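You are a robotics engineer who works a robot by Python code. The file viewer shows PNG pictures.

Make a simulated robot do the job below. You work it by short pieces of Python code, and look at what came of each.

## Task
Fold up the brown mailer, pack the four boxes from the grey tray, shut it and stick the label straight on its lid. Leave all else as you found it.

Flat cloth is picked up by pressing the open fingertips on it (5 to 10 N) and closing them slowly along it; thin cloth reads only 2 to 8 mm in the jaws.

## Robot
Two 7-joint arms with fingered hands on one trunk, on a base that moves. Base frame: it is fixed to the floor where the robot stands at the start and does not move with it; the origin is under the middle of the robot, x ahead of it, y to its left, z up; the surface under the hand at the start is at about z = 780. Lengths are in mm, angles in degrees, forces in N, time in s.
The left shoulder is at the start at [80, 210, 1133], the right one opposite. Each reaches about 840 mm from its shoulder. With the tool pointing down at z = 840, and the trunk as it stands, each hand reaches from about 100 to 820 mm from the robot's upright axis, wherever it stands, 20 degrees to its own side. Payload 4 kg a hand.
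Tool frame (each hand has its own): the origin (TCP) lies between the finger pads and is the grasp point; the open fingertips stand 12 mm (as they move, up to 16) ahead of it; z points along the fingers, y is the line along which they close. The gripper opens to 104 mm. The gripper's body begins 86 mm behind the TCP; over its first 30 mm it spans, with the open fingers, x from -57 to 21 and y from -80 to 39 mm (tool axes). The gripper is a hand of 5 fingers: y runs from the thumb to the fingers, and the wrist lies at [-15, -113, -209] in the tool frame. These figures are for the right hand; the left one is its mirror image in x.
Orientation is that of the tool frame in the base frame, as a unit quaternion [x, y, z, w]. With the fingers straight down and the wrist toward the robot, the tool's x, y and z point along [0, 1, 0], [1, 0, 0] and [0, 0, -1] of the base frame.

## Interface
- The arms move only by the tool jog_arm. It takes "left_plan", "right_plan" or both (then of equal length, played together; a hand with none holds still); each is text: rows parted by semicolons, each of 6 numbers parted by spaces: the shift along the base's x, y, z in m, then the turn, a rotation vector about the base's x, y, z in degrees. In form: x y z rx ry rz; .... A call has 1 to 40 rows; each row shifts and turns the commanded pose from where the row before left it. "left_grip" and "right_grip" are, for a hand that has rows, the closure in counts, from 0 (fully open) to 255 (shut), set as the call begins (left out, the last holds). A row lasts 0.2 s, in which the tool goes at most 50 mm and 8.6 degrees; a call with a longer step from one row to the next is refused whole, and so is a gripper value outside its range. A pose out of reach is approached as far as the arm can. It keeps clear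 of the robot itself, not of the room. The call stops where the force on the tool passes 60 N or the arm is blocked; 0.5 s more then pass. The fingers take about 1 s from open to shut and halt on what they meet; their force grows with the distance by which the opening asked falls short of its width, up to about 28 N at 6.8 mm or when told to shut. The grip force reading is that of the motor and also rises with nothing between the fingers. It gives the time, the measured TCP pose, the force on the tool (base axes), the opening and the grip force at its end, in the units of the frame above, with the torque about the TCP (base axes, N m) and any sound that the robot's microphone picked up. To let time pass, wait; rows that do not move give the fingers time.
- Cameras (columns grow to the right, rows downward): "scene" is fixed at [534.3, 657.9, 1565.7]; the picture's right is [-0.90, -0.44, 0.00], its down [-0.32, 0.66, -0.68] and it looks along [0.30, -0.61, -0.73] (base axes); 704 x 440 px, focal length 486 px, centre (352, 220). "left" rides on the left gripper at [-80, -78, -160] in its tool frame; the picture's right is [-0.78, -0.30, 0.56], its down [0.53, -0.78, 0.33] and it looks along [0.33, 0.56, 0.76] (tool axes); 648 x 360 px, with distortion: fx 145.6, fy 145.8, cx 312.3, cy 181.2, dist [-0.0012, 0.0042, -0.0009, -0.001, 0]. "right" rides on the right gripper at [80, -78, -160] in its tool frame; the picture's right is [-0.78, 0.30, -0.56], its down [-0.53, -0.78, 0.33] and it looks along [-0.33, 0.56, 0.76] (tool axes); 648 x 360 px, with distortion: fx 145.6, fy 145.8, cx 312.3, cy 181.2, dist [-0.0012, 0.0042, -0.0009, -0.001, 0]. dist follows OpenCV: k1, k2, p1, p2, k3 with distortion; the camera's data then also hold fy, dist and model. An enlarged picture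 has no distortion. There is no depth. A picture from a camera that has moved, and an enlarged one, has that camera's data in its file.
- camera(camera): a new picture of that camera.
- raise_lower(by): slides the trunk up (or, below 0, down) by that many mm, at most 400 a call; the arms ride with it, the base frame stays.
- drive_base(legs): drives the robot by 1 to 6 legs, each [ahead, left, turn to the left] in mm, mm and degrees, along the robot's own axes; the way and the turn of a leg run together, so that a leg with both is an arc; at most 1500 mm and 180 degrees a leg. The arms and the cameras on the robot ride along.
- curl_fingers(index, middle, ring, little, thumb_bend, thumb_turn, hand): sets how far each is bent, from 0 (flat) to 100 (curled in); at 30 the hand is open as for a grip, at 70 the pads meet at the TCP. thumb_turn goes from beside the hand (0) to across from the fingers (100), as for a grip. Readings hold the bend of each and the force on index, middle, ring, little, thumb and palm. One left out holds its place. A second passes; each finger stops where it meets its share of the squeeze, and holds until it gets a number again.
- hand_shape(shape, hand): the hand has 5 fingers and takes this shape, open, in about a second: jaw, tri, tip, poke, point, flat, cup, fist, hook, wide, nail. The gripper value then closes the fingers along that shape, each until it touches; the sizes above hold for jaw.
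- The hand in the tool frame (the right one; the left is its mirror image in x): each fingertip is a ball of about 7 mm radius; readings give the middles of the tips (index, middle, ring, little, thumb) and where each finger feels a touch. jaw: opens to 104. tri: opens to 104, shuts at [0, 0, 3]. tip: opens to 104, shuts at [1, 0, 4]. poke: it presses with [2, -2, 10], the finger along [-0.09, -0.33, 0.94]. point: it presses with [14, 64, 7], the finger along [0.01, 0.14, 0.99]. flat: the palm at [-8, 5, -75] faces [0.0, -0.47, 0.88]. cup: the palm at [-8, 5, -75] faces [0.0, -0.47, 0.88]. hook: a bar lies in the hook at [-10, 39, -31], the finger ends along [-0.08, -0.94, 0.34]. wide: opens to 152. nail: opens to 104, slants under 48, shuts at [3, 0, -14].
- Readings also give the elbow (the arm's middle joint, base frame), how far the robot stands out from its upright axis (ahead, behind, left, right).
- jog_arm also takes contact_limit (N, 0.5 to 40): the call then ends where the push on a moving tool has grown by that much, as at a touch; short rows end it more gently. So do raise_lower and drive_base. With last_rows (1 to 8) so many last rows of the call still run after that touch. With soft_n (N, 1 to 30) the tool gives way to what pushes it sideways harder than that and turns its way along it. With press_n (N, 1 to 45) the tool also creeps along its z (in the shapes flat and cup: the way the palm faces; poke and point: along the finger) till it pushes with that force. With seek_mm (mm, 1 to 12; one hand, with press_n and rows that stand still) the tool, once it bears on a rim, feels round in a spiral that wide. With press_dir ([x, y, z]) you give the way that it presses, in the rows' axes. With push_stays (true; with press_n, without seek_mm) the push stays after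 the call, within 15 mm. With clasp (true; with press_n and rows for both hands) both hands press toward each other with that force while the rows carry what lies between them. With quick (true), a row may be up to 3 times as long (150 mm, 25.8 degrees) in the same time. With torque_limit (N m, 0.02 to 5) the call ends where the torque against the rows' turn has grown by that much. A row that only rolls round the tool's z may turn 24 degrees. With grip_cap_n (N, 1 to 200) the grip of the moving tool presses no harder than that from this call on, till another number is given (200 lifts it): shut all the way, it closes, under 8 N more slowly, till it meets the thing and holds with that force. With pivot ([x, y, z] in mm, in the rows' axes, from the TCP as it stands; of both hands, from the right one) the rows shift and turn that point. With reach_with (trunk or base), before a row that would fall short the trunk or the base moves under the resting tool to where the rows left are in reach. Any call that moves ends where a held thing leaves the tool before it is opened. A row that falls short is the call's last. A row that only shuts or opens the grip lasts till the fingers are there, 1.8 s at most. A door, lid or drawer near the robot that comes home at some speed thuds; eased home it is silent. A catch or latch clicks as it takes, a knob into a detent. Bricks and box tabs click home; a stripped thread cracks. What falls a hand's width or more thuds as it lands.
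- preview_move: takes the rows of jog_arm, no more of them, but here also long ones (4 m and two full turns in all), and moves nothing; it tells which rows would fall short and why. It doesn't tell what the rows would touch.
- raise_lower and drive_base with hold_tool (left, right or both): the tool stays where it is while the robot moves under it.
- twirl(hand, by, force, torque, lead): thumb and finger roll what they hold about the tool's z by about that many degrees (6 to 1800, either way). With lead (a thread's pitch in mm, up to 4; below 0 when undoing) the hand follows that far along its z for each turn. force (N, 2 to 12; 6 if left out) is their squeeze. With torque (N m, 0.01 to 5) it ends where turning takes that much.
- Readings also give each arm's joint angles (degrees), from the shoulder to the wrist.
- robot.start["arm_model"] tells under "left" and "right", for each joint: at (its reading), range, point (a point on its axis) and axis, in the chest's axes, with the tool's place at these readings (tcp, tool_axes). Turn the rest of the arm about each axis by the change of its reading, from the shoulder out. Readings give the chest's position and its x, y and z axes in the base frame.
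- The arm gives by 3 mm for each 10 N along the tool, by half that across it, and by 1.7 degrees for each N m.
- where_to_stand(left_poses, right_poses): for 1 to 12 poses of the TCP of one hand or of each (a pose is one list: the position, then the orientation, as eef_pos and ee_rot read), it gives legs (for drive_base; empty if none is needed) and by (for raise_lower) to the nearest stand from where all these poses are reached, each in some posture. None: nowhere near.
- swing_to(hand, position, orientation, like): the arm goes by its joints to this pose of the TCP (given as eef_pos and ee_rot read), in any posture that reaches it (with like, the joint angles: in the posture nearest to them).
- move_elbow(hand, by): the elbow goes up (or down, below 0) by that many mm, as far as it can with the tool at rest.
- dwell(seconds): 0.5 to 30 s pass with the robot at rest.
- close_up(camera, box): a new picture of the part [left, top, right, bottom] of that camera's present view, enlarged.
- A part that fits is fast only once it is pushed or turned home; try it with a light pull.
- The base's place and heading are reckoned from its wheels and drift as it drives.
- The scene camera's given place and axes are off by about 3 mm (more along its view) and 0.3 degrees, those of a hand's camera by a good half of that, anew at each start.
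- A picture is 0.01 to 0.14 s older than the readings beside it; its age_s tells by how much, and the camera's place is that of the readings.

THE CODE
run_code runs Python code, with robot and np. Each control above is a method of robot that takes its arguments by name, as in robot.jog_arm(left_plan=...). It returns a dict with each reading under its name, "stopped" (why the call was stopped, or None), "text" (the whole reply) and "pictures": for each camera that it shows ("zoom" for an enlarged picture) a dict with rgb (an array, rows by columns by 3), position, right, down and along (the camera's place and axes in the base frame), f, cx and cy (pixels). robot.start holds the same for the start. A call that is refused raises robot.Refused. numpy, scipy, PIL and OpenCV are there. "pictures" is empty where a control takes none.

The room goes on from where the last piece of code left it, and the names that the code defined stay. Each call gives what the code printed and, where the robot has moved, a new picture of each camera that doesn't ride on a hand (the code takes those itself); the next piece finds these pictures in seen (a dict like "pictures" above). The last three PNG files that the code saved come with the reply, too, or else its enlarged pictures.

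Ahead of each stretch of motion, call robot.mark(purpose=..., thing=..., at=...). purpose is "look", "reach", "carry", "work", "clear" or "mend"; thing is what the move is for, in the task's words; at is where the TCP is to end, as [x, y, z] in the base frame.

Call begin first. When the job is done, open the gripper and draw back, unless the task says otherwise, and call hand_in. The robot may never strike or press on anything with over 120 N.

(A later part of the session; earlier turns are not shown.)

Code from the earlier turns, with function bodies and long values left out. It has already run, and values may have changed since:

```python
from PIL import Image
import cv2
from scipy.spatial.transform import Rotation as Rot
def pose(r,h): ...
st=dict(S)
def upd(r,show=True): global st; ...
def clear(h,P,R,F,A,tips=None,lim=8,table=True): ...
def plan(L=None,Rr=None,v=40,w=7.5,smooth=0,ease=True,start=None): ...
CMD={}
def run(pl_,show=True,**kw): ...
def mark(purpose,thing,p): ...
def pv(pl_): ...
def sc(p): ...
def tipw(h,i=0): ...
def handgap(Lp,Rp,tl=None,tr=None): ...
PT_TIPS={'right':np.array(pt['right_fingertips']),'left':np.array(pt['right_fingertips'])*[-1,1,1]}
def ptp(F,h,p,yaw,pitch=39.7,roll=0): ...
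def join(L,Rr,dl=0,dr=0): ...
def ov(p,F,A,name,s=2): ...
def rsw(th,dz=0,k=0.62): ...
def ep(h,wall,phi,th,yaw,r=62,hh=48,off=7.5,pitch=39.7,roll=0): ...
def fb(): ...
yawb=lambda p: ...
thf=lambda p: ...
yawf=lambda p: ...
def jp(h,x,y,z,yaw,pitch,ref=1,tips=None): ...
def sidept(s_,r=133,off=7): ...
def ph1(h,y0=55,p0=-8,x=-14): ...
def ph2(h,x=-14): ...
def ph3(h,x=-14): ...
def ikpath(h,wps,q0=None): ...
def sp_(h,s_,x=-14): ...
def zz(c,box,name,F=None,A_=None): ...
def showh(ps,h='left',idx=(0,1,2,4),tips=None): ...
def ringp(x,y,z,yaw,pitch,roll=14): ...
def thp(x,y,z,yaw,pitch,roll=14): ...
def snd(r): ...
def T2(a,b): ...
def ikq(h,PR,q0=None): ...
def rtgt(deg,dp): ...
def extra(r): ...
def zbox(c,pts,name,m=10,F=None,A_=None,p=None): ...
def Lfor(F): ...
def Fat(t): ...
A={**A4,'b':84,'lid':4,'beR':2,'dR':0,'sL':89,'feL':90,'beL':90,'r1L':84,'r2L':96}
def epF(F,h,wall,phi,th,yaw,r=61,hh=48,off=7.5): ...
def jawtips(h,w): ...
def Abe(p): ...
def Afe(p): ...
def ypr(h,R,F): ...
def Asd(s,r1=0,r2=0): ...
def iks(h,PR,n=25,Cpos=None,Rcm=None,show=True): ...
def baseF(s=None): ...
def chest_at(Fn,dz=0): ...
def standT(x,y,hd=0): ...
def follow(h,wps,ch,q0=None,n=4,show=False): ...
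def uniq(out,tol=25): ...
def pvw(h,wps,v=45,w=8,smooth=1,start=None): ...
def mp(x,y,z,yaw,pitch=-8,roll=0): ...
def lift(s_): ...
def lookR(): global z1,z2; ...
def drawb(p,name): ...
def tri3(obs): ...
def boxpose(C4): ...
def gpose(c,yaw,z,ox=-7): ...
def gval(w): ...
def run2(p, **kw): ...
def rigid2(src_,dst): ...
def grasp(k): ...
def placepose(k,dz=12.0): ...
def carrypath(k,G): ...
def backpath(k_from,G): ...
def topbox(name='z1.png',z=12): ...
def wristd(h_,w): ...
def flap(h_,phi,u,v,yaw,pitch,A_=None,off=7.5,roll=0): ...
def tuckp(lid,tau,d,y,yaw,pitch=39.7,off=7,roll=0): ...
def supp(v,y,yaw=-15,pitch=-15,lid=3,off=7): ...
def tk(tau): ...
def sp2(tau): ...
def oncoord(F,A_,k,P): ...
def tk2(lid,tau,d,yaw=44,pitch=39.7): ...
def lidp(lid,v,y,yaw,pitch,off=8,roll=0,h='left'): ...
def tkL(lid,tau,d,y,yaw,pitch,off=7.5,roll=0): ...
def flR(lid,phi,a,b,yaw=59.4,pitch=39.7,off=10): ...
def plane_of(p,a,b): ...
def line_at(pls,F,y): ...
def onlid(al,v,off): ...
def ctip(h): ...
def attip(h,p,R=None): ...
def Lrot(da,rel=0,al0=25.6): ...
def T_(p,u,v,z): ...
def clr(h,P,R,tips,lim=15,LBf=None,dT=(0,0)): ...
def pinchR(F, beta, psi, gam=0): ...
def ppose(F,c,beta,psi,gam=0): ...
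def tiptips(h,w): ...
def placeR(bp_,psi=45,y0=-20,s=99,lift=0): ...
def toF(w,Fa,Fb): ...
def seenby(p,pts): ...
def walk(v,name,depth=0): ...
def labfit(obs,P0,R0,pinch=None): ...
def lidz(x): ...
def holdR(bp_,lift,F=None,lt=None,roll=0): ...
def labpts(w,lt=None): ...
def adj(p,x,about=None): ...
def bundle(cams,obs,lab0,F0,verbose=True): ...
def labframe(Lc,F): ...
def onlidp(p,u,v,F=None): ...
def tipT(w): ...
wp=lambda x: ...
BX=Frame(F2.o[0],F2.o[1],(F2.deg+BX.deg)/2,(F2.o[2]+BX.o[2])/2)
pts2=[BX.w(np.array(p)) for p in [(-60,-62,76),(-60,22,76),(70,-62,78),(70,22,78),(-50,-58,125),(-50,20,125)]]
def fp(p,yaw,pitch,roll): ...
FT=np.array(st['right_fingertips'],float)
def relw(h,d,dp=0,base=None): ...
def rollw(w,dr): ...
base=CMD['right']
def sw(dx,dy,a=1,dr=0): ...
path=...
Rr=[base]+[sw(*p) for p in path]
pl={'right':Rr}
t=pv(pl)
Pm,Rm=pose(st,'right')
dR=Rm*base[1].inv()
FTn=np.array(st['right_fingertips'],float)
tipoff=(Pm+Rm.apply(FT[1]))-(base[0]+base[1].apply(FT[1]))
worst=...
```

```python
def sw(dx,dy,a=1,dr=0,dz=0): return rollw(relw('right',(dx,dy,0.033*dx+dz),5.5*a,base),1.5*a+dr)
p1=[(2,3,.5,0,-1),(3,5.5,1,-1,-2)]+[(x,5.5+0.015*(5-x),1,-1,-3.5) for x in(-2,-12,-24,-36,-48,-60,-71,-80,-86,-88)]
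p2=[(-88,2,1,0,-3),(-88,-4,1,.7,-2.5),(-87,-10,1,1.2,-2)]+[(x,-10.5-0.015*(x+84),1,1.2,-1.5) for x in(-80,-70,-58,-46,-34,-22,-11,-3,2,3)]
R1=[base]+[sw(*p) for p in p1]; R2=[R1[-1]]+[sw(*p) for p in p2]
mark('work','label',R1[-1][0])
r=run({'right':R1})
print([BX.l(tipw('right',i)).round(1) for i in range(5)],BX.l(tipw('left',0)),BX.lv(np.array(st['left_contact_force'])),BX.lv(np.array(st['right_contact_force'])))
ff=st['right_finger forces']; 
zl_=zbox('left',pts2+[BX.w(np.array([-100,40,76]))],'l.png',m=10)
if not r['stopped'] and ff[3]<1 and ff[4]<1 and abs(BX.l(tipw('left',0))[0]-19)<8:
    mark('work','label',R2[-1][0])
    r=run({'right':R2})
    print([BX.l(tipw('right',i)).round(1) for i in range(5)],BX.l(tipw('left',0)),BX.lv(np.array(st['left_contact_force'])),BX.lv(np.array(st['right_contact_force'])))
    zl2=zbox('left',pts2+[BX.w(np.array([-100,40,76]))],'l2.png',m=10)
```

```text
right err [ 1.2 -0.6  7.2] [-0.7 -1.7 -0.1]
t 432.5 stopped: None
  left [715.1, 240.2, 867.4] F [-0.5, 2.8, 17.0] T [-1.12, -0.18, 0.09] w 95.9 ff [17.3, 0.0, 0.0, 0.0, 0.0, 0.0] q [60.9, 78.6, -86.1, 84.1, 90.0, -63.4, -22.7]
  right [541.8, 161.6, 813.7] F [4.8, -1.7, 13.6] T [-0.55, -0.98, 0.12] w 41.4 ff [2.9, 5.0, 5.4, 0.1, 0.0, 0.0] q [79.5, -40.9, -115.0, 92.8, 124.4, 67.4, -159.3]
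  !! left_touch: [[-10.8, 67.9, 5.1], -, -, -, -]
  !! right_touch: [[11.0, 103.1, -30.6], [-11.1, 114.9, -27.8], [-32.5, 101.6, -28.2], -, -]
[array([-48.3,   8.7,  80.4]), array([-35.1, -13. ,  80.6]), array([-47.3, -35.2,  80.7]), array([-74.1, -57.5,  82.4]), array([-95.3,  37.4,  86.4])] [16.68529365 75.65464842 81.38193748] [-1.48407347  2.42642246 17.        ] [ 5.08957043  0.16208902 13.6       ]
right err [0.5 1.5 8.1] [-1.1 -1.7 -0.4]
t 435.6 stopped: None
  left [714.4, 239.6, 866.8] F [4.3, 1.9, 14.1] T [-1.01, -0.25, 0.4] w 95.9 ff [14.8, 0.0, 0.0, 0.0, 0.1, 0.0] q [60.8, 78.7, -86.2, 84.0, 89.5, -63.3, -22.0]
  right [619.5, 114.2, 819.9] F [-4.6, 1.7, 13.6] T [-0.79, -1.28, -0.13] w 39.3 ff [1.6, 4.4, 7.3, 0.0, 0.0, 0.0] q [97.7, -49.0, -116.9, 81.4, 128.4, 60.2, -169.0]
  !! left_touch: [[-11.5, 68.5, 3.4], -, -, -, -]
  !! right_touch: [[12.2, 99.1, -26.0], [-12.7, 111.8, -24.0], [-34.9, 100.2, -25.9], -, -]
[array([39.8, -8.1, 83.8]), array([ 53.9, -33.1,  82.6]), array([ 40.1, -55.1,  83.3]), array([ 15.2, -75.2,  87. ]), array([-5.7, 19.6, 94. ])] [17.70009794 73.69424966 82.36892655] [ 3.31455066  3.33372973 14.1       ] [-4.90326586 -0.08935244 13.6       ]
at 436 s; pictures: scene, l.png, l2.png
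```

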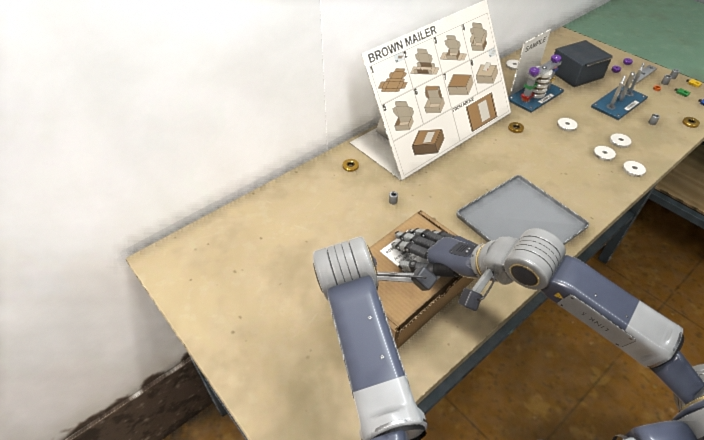

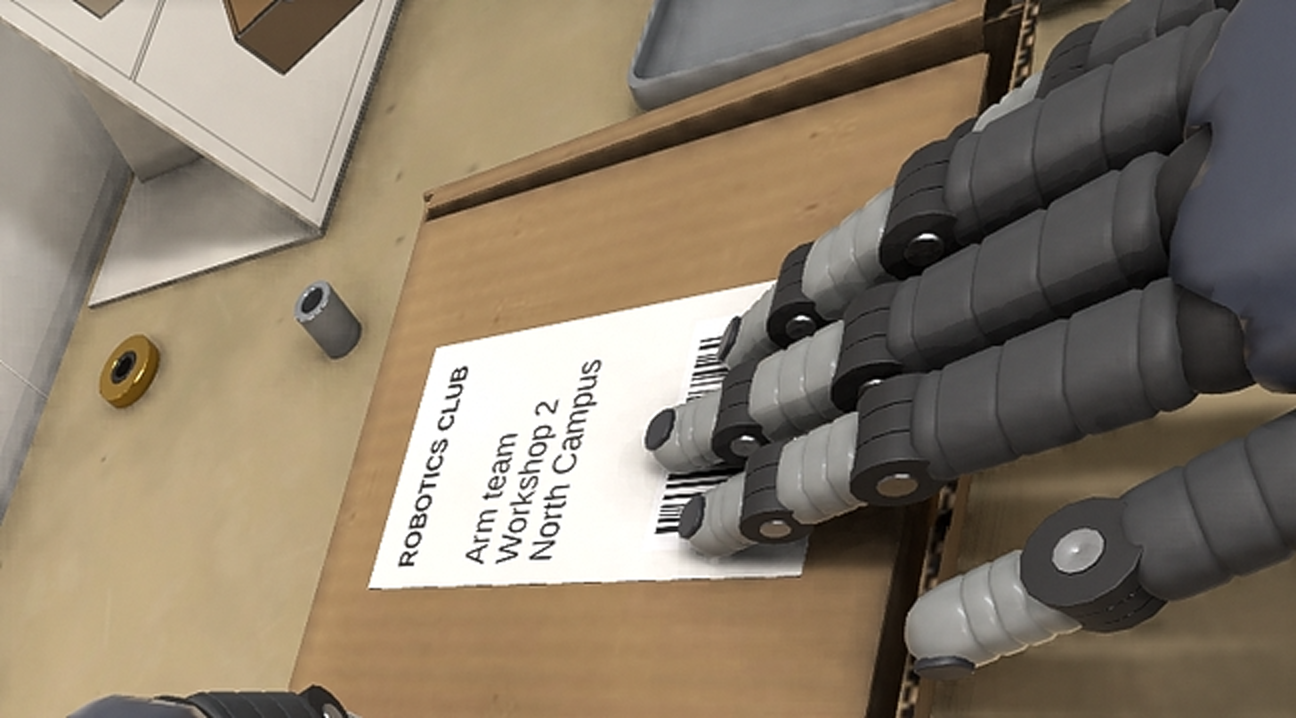

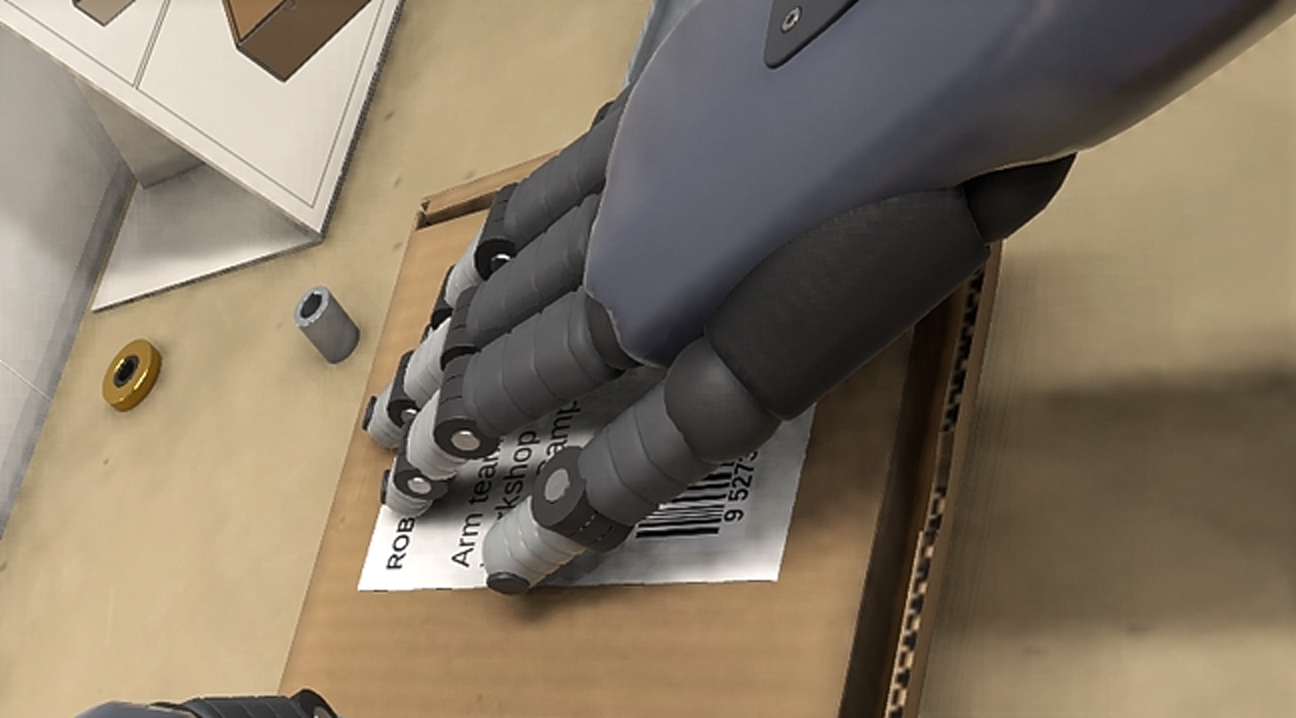

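```python
tr=BX.l(CMD['right'][0]+CMD['right'][1].apply(FT[1])); tl=ctip('left'); print(tr,tl,ypr('right',CMD['right'][1],BX),ypr('left',CMD['left'][1],BX))
yr=ypr('right',CMD['right'][1],BX)
Rw=[fp((tr[0],tr[1],82),yr[0],yr[1]-2,yr[2]),fp((tr[0]-4,tr[1]-2,112),0,27,4),fp((0,-90,175),4,15,22),fp((-70,-160,215),8,5,38)]
Lw=[attip('left',np.array([tl[0],tl[1],86.])),attip('left',np.array([tl[0]-2,tl[1]+3,115.])),ptp(BX,'left',np.array([-20,125,175.]),-42,40,5),ptp(BX,'left',np.array([-70,175,215.]),-32,28,12)]
s0={h:CMD[h] for h in('left','right')}
pa=plan(Lw[:2],Rw[:2],v=14,w=4,start=s0,ease=False)
pb=plan(Lw[2:],Rw[2:],v=36,w=7.5,smooth=1,start={'left':Lw[1],'right':Rw[1]})
pl={h:pa[h]+pb[h][1:] for h in pa}
print(len(pa['left'])-1,len(pb['left'])-1,min(handgap(a,b,PT_TIPS['left'],FT) for a,b in zip(pl['left'],pl['right'])))
print([clear('right',*w,BX,A,FT,12) for w in pb['right']][:3])
t=pv(pl); print(t)
if 'short' not in t and 'every row' in t:
    robot.mark(purpose='clear',thing='label',at=[float(round(x)) for x in Rw[-1][0]])
    r=run(pa,show=False); print(r['stopped'])
    zl_=zbox('left',[BX.w(np.array(p)) for p in [(-90,-125,76),(-90,125,76),(80,-125,78),(80,125,78)]],'l.png',m=4)
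    r=run(pb,left_grip=0,right_grip=0)
    zs=zbox('scene',[BX.w(np.array(p)) for p in [(-90,-125,76),(-90,125,0),(80,-125,78),(80,125,0),(80,125,80),(-90,-125,0)]],'s.png',m=6)
```

```text
[ 47.53133078 -31.97650647  60.89033012] [16.10077036 74.44753843 73.02890432] [ 0.86041676 34.38620384  0.33598652] [-4.99904707e+01  4.67868787e+01 -5.35386546e-03]
4 7 (45, np.str_('i2'), np.str_('t3'))
[{}, {}, {}]
right hand would fall short: row 11 (row 11: joint 1, 5 at its end (1 is at the shoulder); short by 9.0 mm and 2.0 degrees; another posture of the arm reaches the last po
at 436 s; pictures: scene
```

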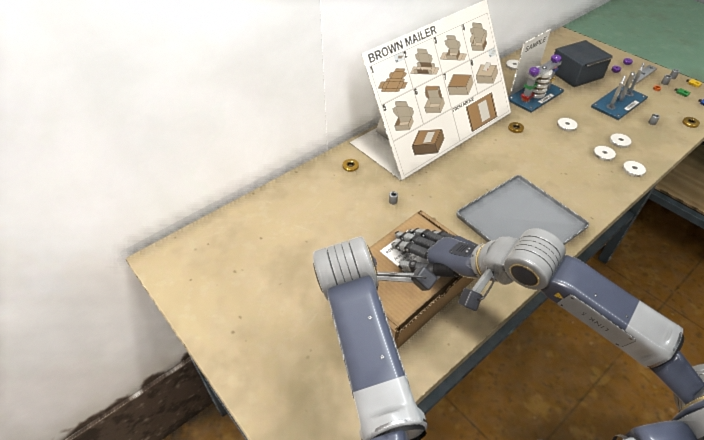

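```python
cands={'a':[fp((5,-80,165),-4,14,20),fp((-30,-150,200),-12,2,35)],
       'b':[fp((5,-70,160),0,14,15),fp((-40,-110,190),-5,0,30)],
       'c':[fp((10,-90,160),-8,16,15),fp((-15,-185,190),-22,6,30)]}
for k,e in cands.items():
    pb=plan(Lw[2:],e,v=36,w=7.5,smooth=1,start={'left':Lw[1],'right':Rw[1]})
    pl={h:pa[h]+pb[h][1:] for h in pa}
    print(k,pv(pl))
```

```text
a every row is in reach
b every row is in reach
c every row is in reach
at 436 s; pictures: scene
```

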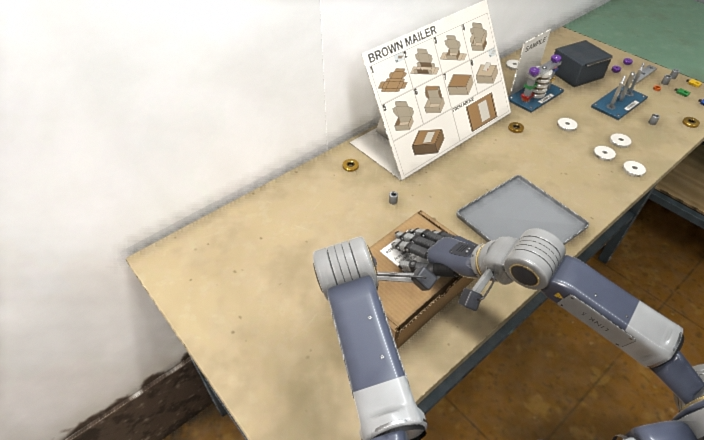

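```python
Lw2=[ptp(BX,'left',np.array([-45,125,160.]),-42,38,5),ptp(BX,'left',np.array([-150,190,170.]),-28,24,12)]
pb=plan(Lw2,cands['a'],v=36,w=7.5,smooth=1,start={'left':Lw[1],'right':Rw[1]})
pl={h:pa[h]+pb[h][1:] for h in pa}
t=pv(pl); print(t,len(pb['left'])-1,min(handgap(a,b,PT_TIPS['left'],FT) for a,b in zip(pl['left'],pl['right'])),[clear('left',*w,BX,A,PT_TIPS['left'],15) for w in pb['left']])
if 'every row' in t:
    robot.mark(purpose='clear',thing='label',at=[float(round(x)) for x in cands['a'][-1][0]])
    r=run(pa,show=False); print(r['stopped'])
    zl_=zbox('left',[BX.w(np.array(p)) for p in [(-90,-125,76),(-90,125,76),(80,-125,78),(80,125,78)]],'l.png',m=4)
    r=run(pb,left_grip=0,right_grip=0)
    print(st['left_shape'],st['right_shape'],st['left_bend'],st['right_bend'])
    zs=zbox('scene',[BX.w(np.array(p)) for p in [(-90,-125,76),(-90,125,0),(80,-125,78),(80,125,0),(80,125,80),(-90,-125,0)]],'s.png',m=6)
```

```text
every row is in reach 7 (45, np.str_('i2'), np.str_('t3')) [{}, {}, {}, {}, {}, {}, {}, {}]
None
left err [ 0.3  1.6 -2.4] [ 0.7  0.8 -0. ]
right err [-2.   1.3 -4.1] [0.6 0.8 0.8]
t 439.3 stopped: None
  left [572.6, 396.1, 928.2] F [-0.1, -1.3, -0.9] T [-0.01, 0.0, -0.01] w 0.2 ff [0.0, 0.0, 0.0, 0.0, 0.0, 0.0] q [106.7, 30.1, -50.4, 123.4, 77.5, -100.0, -21.0]
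  right [565.7, 71.2, 917.1] F [-0.2, 0.5, 0.7] T [0.0, 0.0, 0.02] w 0.1 ff [0.0, 0.1, 0.0, 0.0, 0.0, 0.0] q [65.0, -29.6, -98.2, 109.9, 119.5, 39.3, -116.2]
point flat [28.0, 100.0, 100.0, 100.0, 98.0, 87.0] [0.0, 0.0, 0.0, 0.0, 70.0, 0.0]
at 439 s; pictures: scene, l.png, s.png
```

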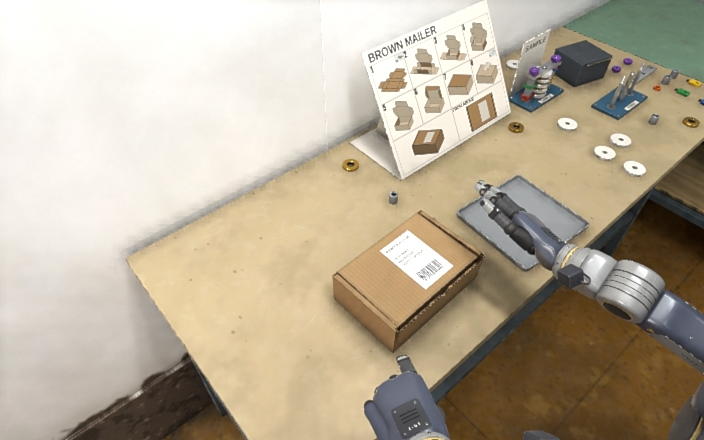

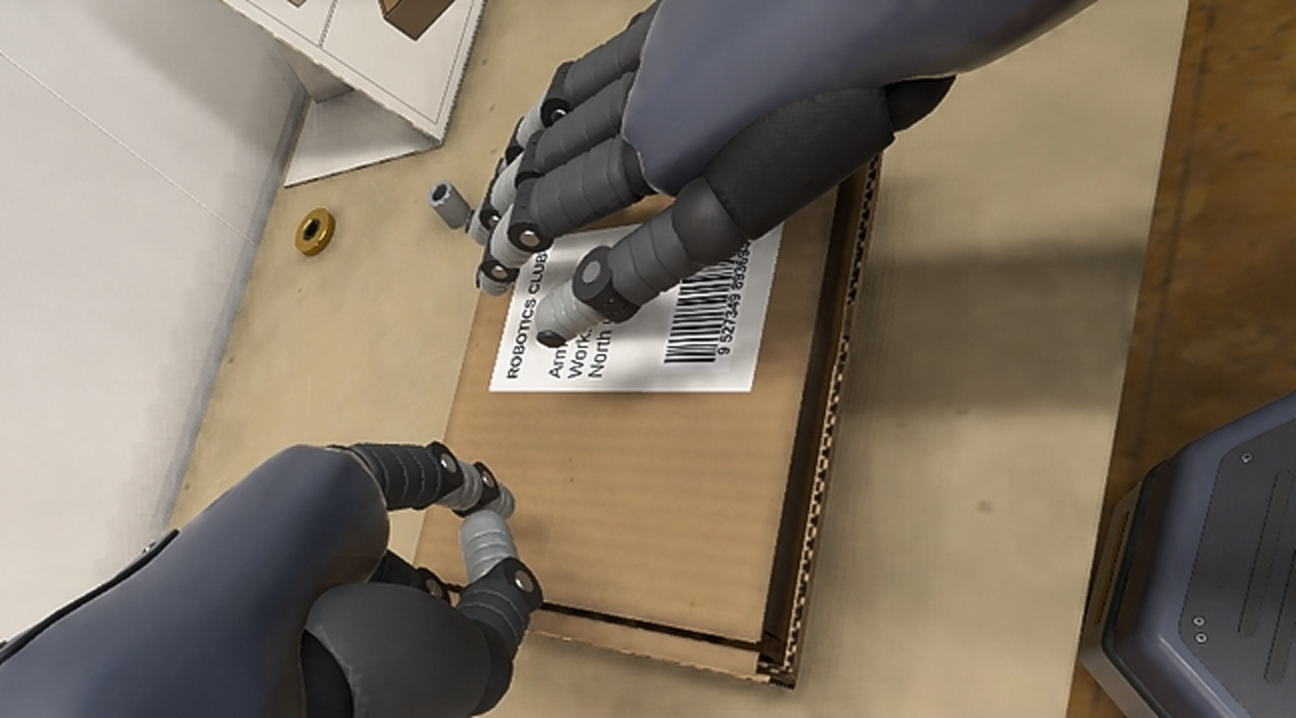

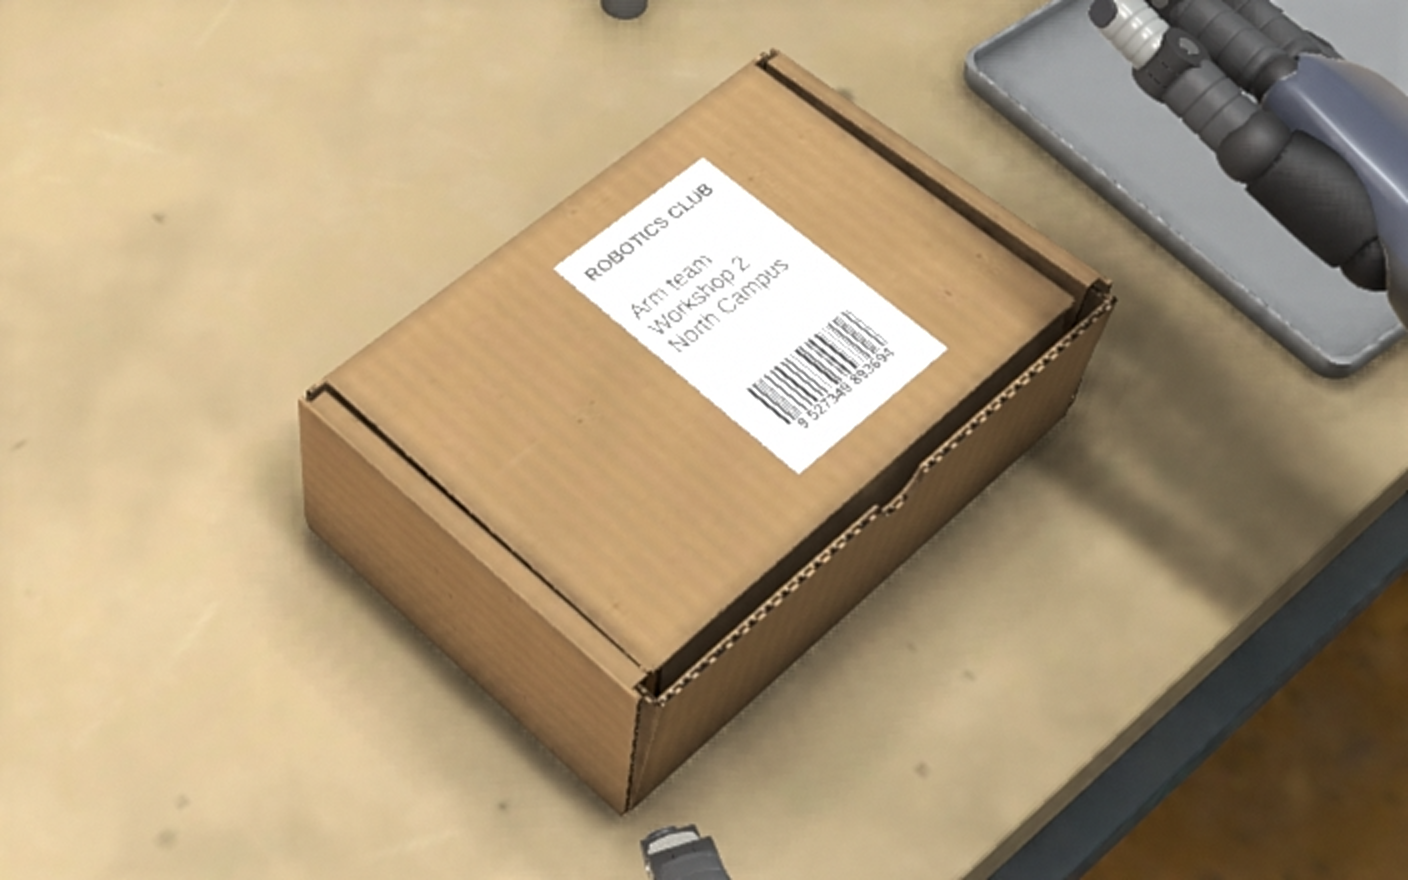

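```python
ps=adj(sc(zs),np.array([0.8,3.2,2.1,0.1,-0.1,0.1]),BX.o)
Lb={k:onlidp(ps,*v) for k,v in dict(BL=(553,266),BR=(702,156),FR=(948,348),FL=(799,474)).items()}
Ld={k:onlidp(ps,*v) for k,v in dict(BL=(328,382),BR=(755,66),FR=(1073,299),FL=(651,672)).items()}
print(Lb,Ld)
ang=lambda a,b:np.degrees(np.arctan2(b[1]-a[1],b[0]-a[0]))
print('label',ang(Lb['FL'],Lb['BL']),ang(Lb['FR'],Lb['BR']),ang(Lb['BR'],Lb['BL'])-90,ang(Lb['FR'],Lb['FL'])-90)
print('lid',ang(Ld['FL'],Ld['BL']),ang(Ld['FR'],Ld['BR']),ang(Ld['BR'],Ld['BL'])-90,ang(Ld['FR'],Ld['FL'])-90)
print('offset',np.mean(list(Lb.values()),0)-np.mean(list(Ld.values()),0))
a=robot.start['pictures']['scene']['rgb'] if 'pictures' in robot.start else None
b=robot.camera(camera='scene')['pictures']['scene']['rgb']
Image.fromarray(cv2.resize(np.vstack([a,b]),None,fx=1.6,fy=1.6,interpolation=cv2.INTER_CUBIC)).save('cmp.png')
z=zz('scene',[360,0,530,180],'card.png')
z=zz('scene',[480,10,704,190],'far.png')
```

```text
{'BL': array([58. , 17.2, 77.2]), 'BR': array([ 56.6, -59.2,  77.1]), 'FR': array([-58.9, -57.5,  73.3]), 'FL': array([-57.8,  19.4,  73.4])} {'BL': array([ 74.8, 108.8,  77.7]), 'BR': array([  73. , -107. ,   77.7]), 'FR': array([ -75.3, -106.5,   72.8]), 'FL': array([-74.4, 109. ,  72.8])}
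label -1.0883899211305321 -0.8432536136880844 -1.049805166630506 -0.8195196280210837
lid -0.0768039479825491 -0.19317451926814735 -0.47789625334624475 -0.23928492697460513
offset [ -0.05 -21.1    0.  ]
at 439 s; pictures: cmp.png, card.png, far.png
```

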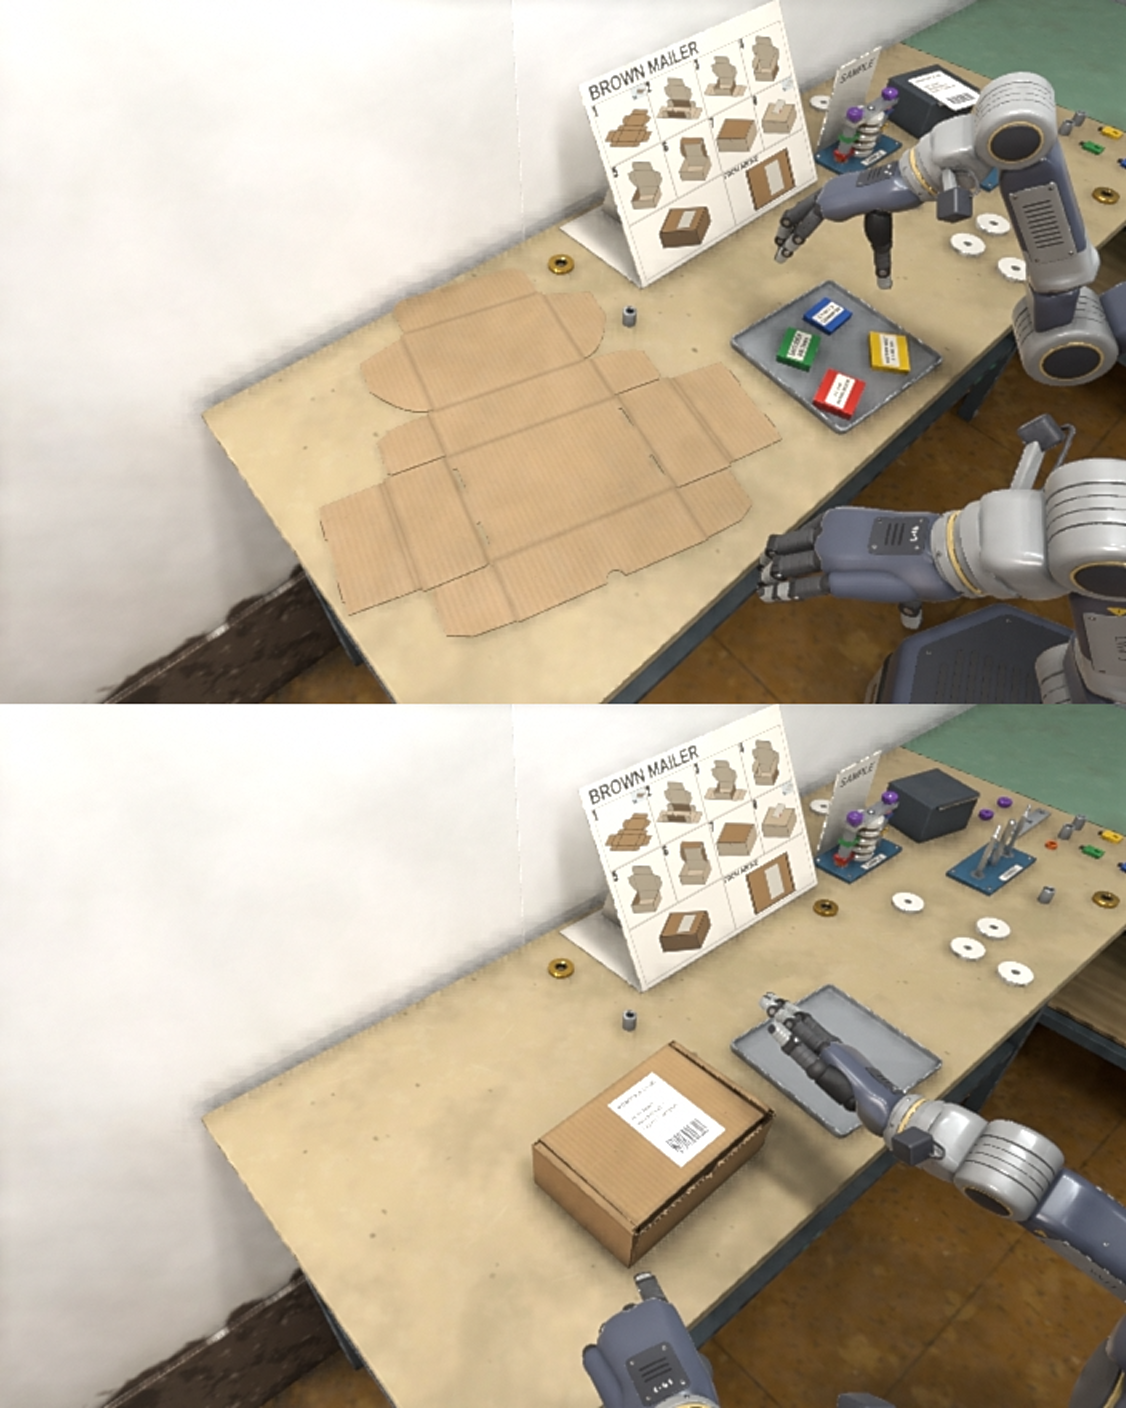

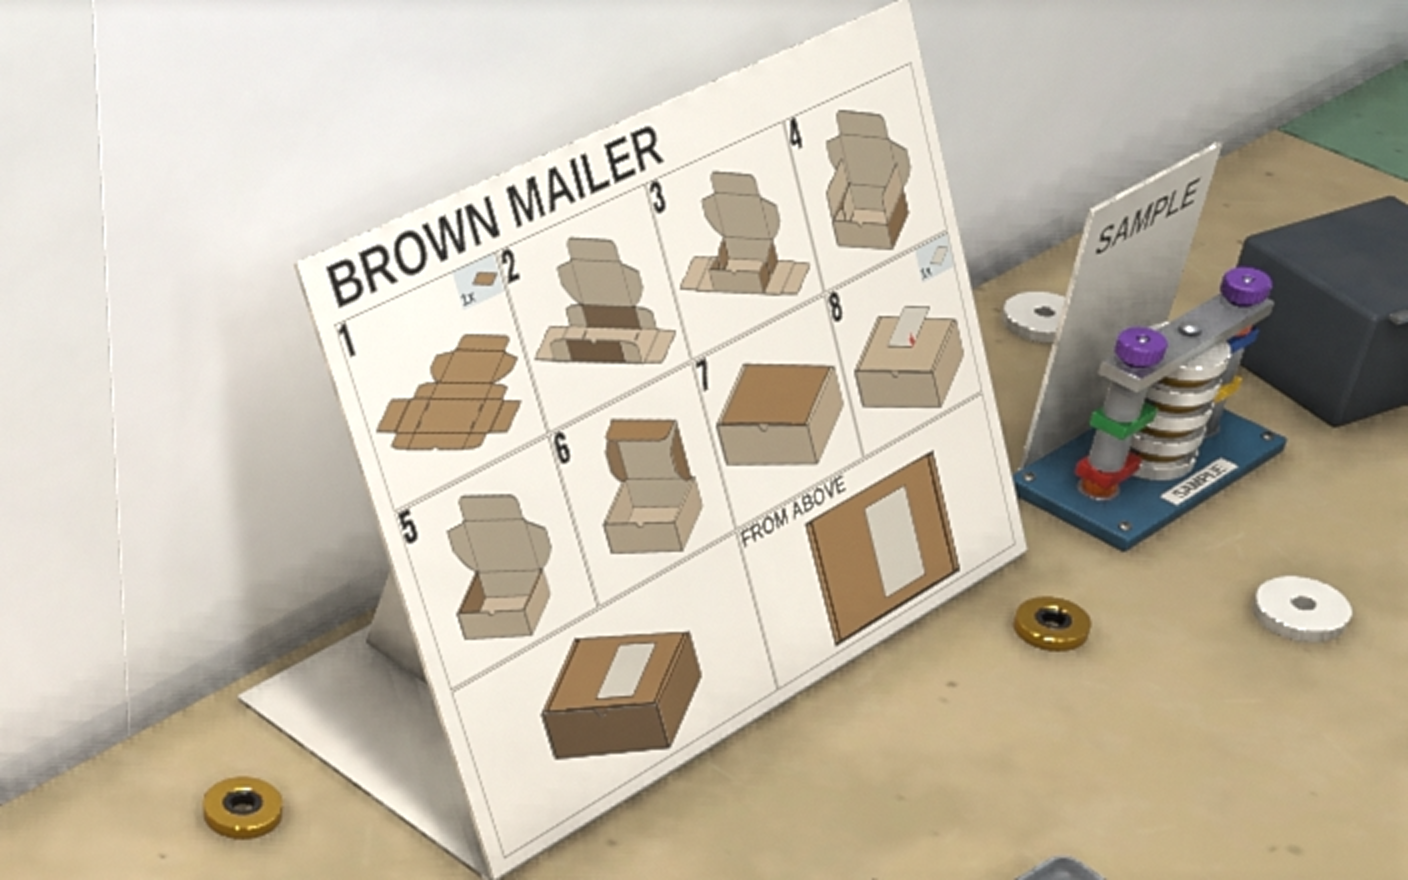

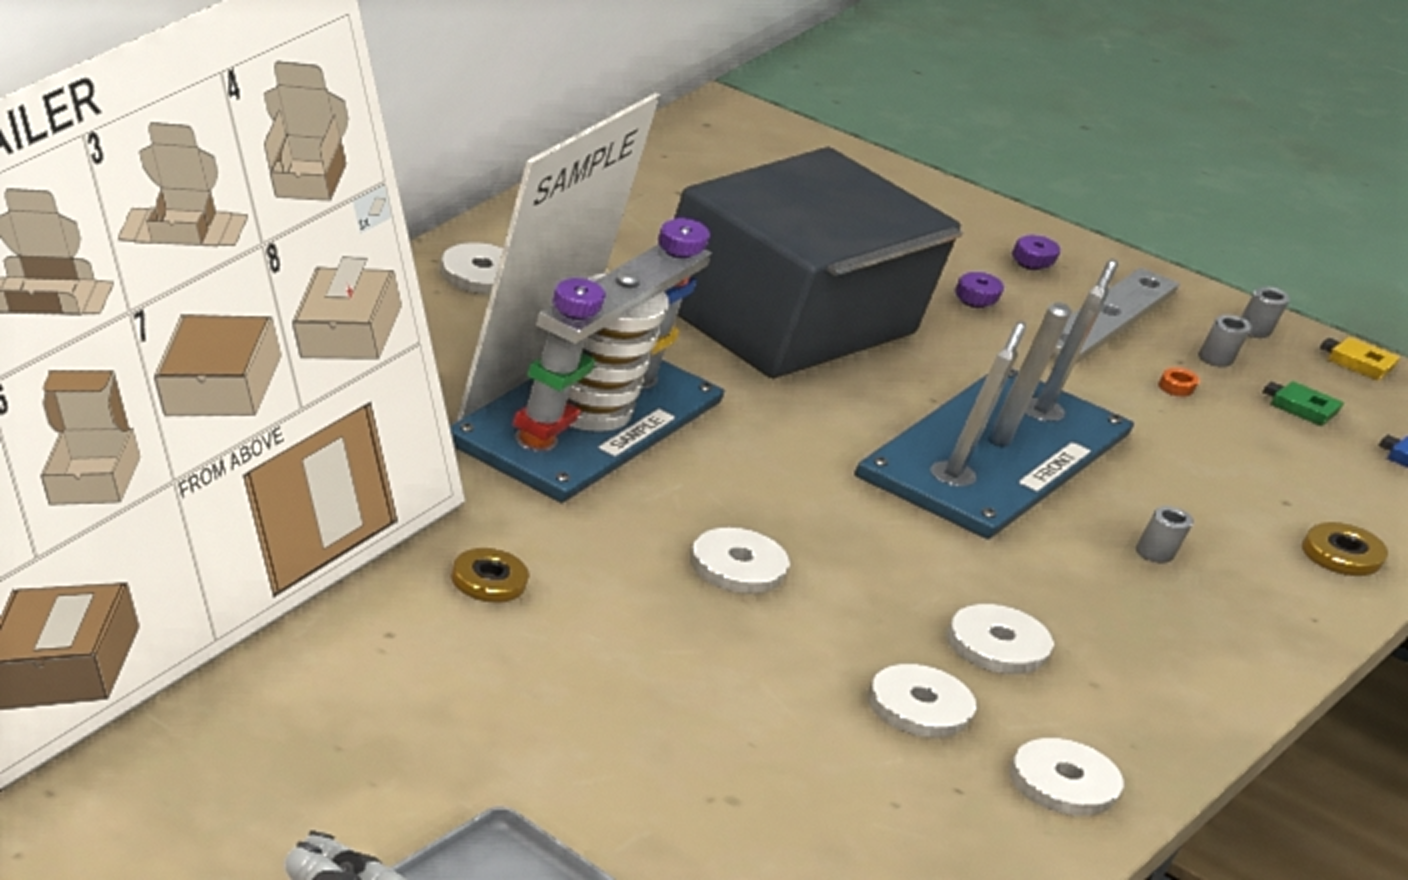

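```python
J=np.array([[6,59,3],[-11,59,4],[-28,60,0],[-43,57,-19],[0,-60,2.]]); JL=J*[-1,1,1]
cr=clear('right',*pose(st,'right'),BX,A,J,25); cl=clear('left',*pose(st,'left'),BX,A,JL,25); print(cr,cl)
if not cr and not cl:
    mark('clear','brown mailer',pose(st,'left')[0])
    try: upd(robot.hand_shape(shape='jaw',hand='both'))
    except robot.Refused as e:
        print(e)
        upd(robot.hand_shape(shape='jaw',hand='left'),False)
        mark('clear','brown mailer',pose(st,'right')[0])
        upd(robot.hand_shape(shape='jaw',hand='right'))
    zs=zbox('scene',[BX.w(np.array(p)) for p in [(-90,-125,76),(-90,125,0),(80,-125,78),(80,125,0),(80,125,80),(-90,-125,0)]],'s.png',m=25)
```

```text
{} {}
no such shape or hand
t 441.1 stopped: None
  left [573.0, 395.8, 927.8] F [0.5, -0.1, -0.1] T [0.01, -0.01, -0.05] w 102.4 ff [0.1, 0.0, 0.0, 0.1, 0.0, 0.0] q [106.7, 30.2, -50.5, 123.4, 77.6, -100.0, -20.9]
  right [566.2, 71.6, 916.7] F [0.3, 0.3, -0.4] T [0.02, 0.04, 0.03] w 99.0 ff [0.0, 0.0, 0.0, 0.0, 0.0, 0.0] q [65.0, -29.7, -98.2, 109.9, 119.6, 39.4, -116.4]
at 441 s; pictures: scene, s.png
```

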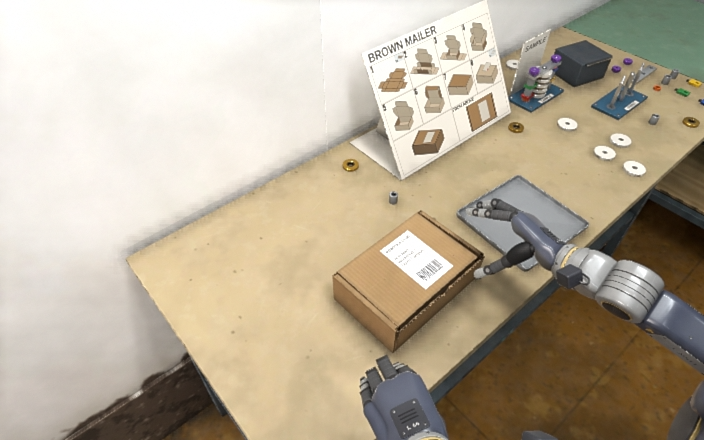

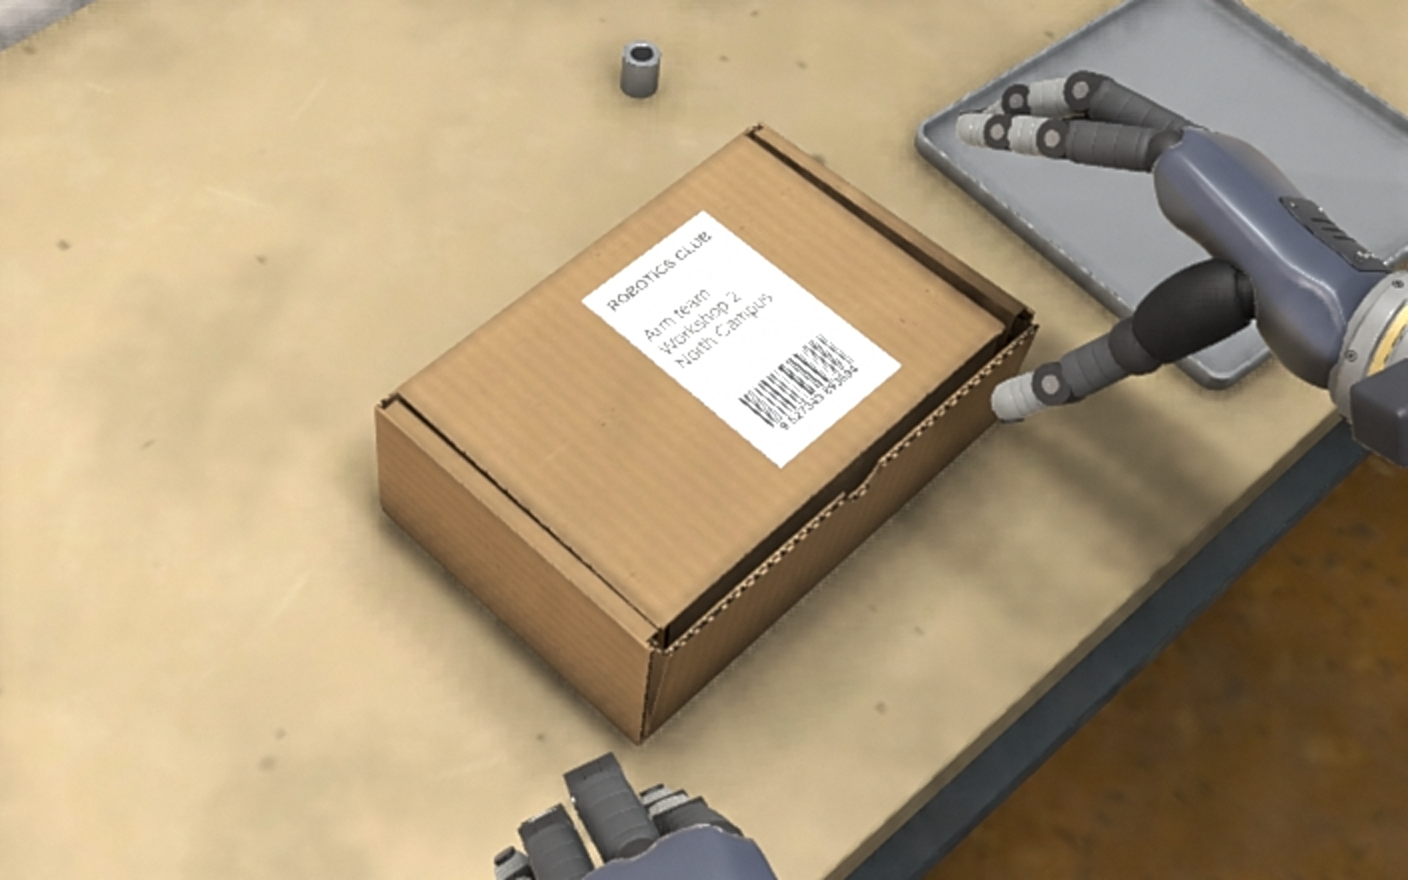

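Request:
hand_in()

```text
Handed in.
```

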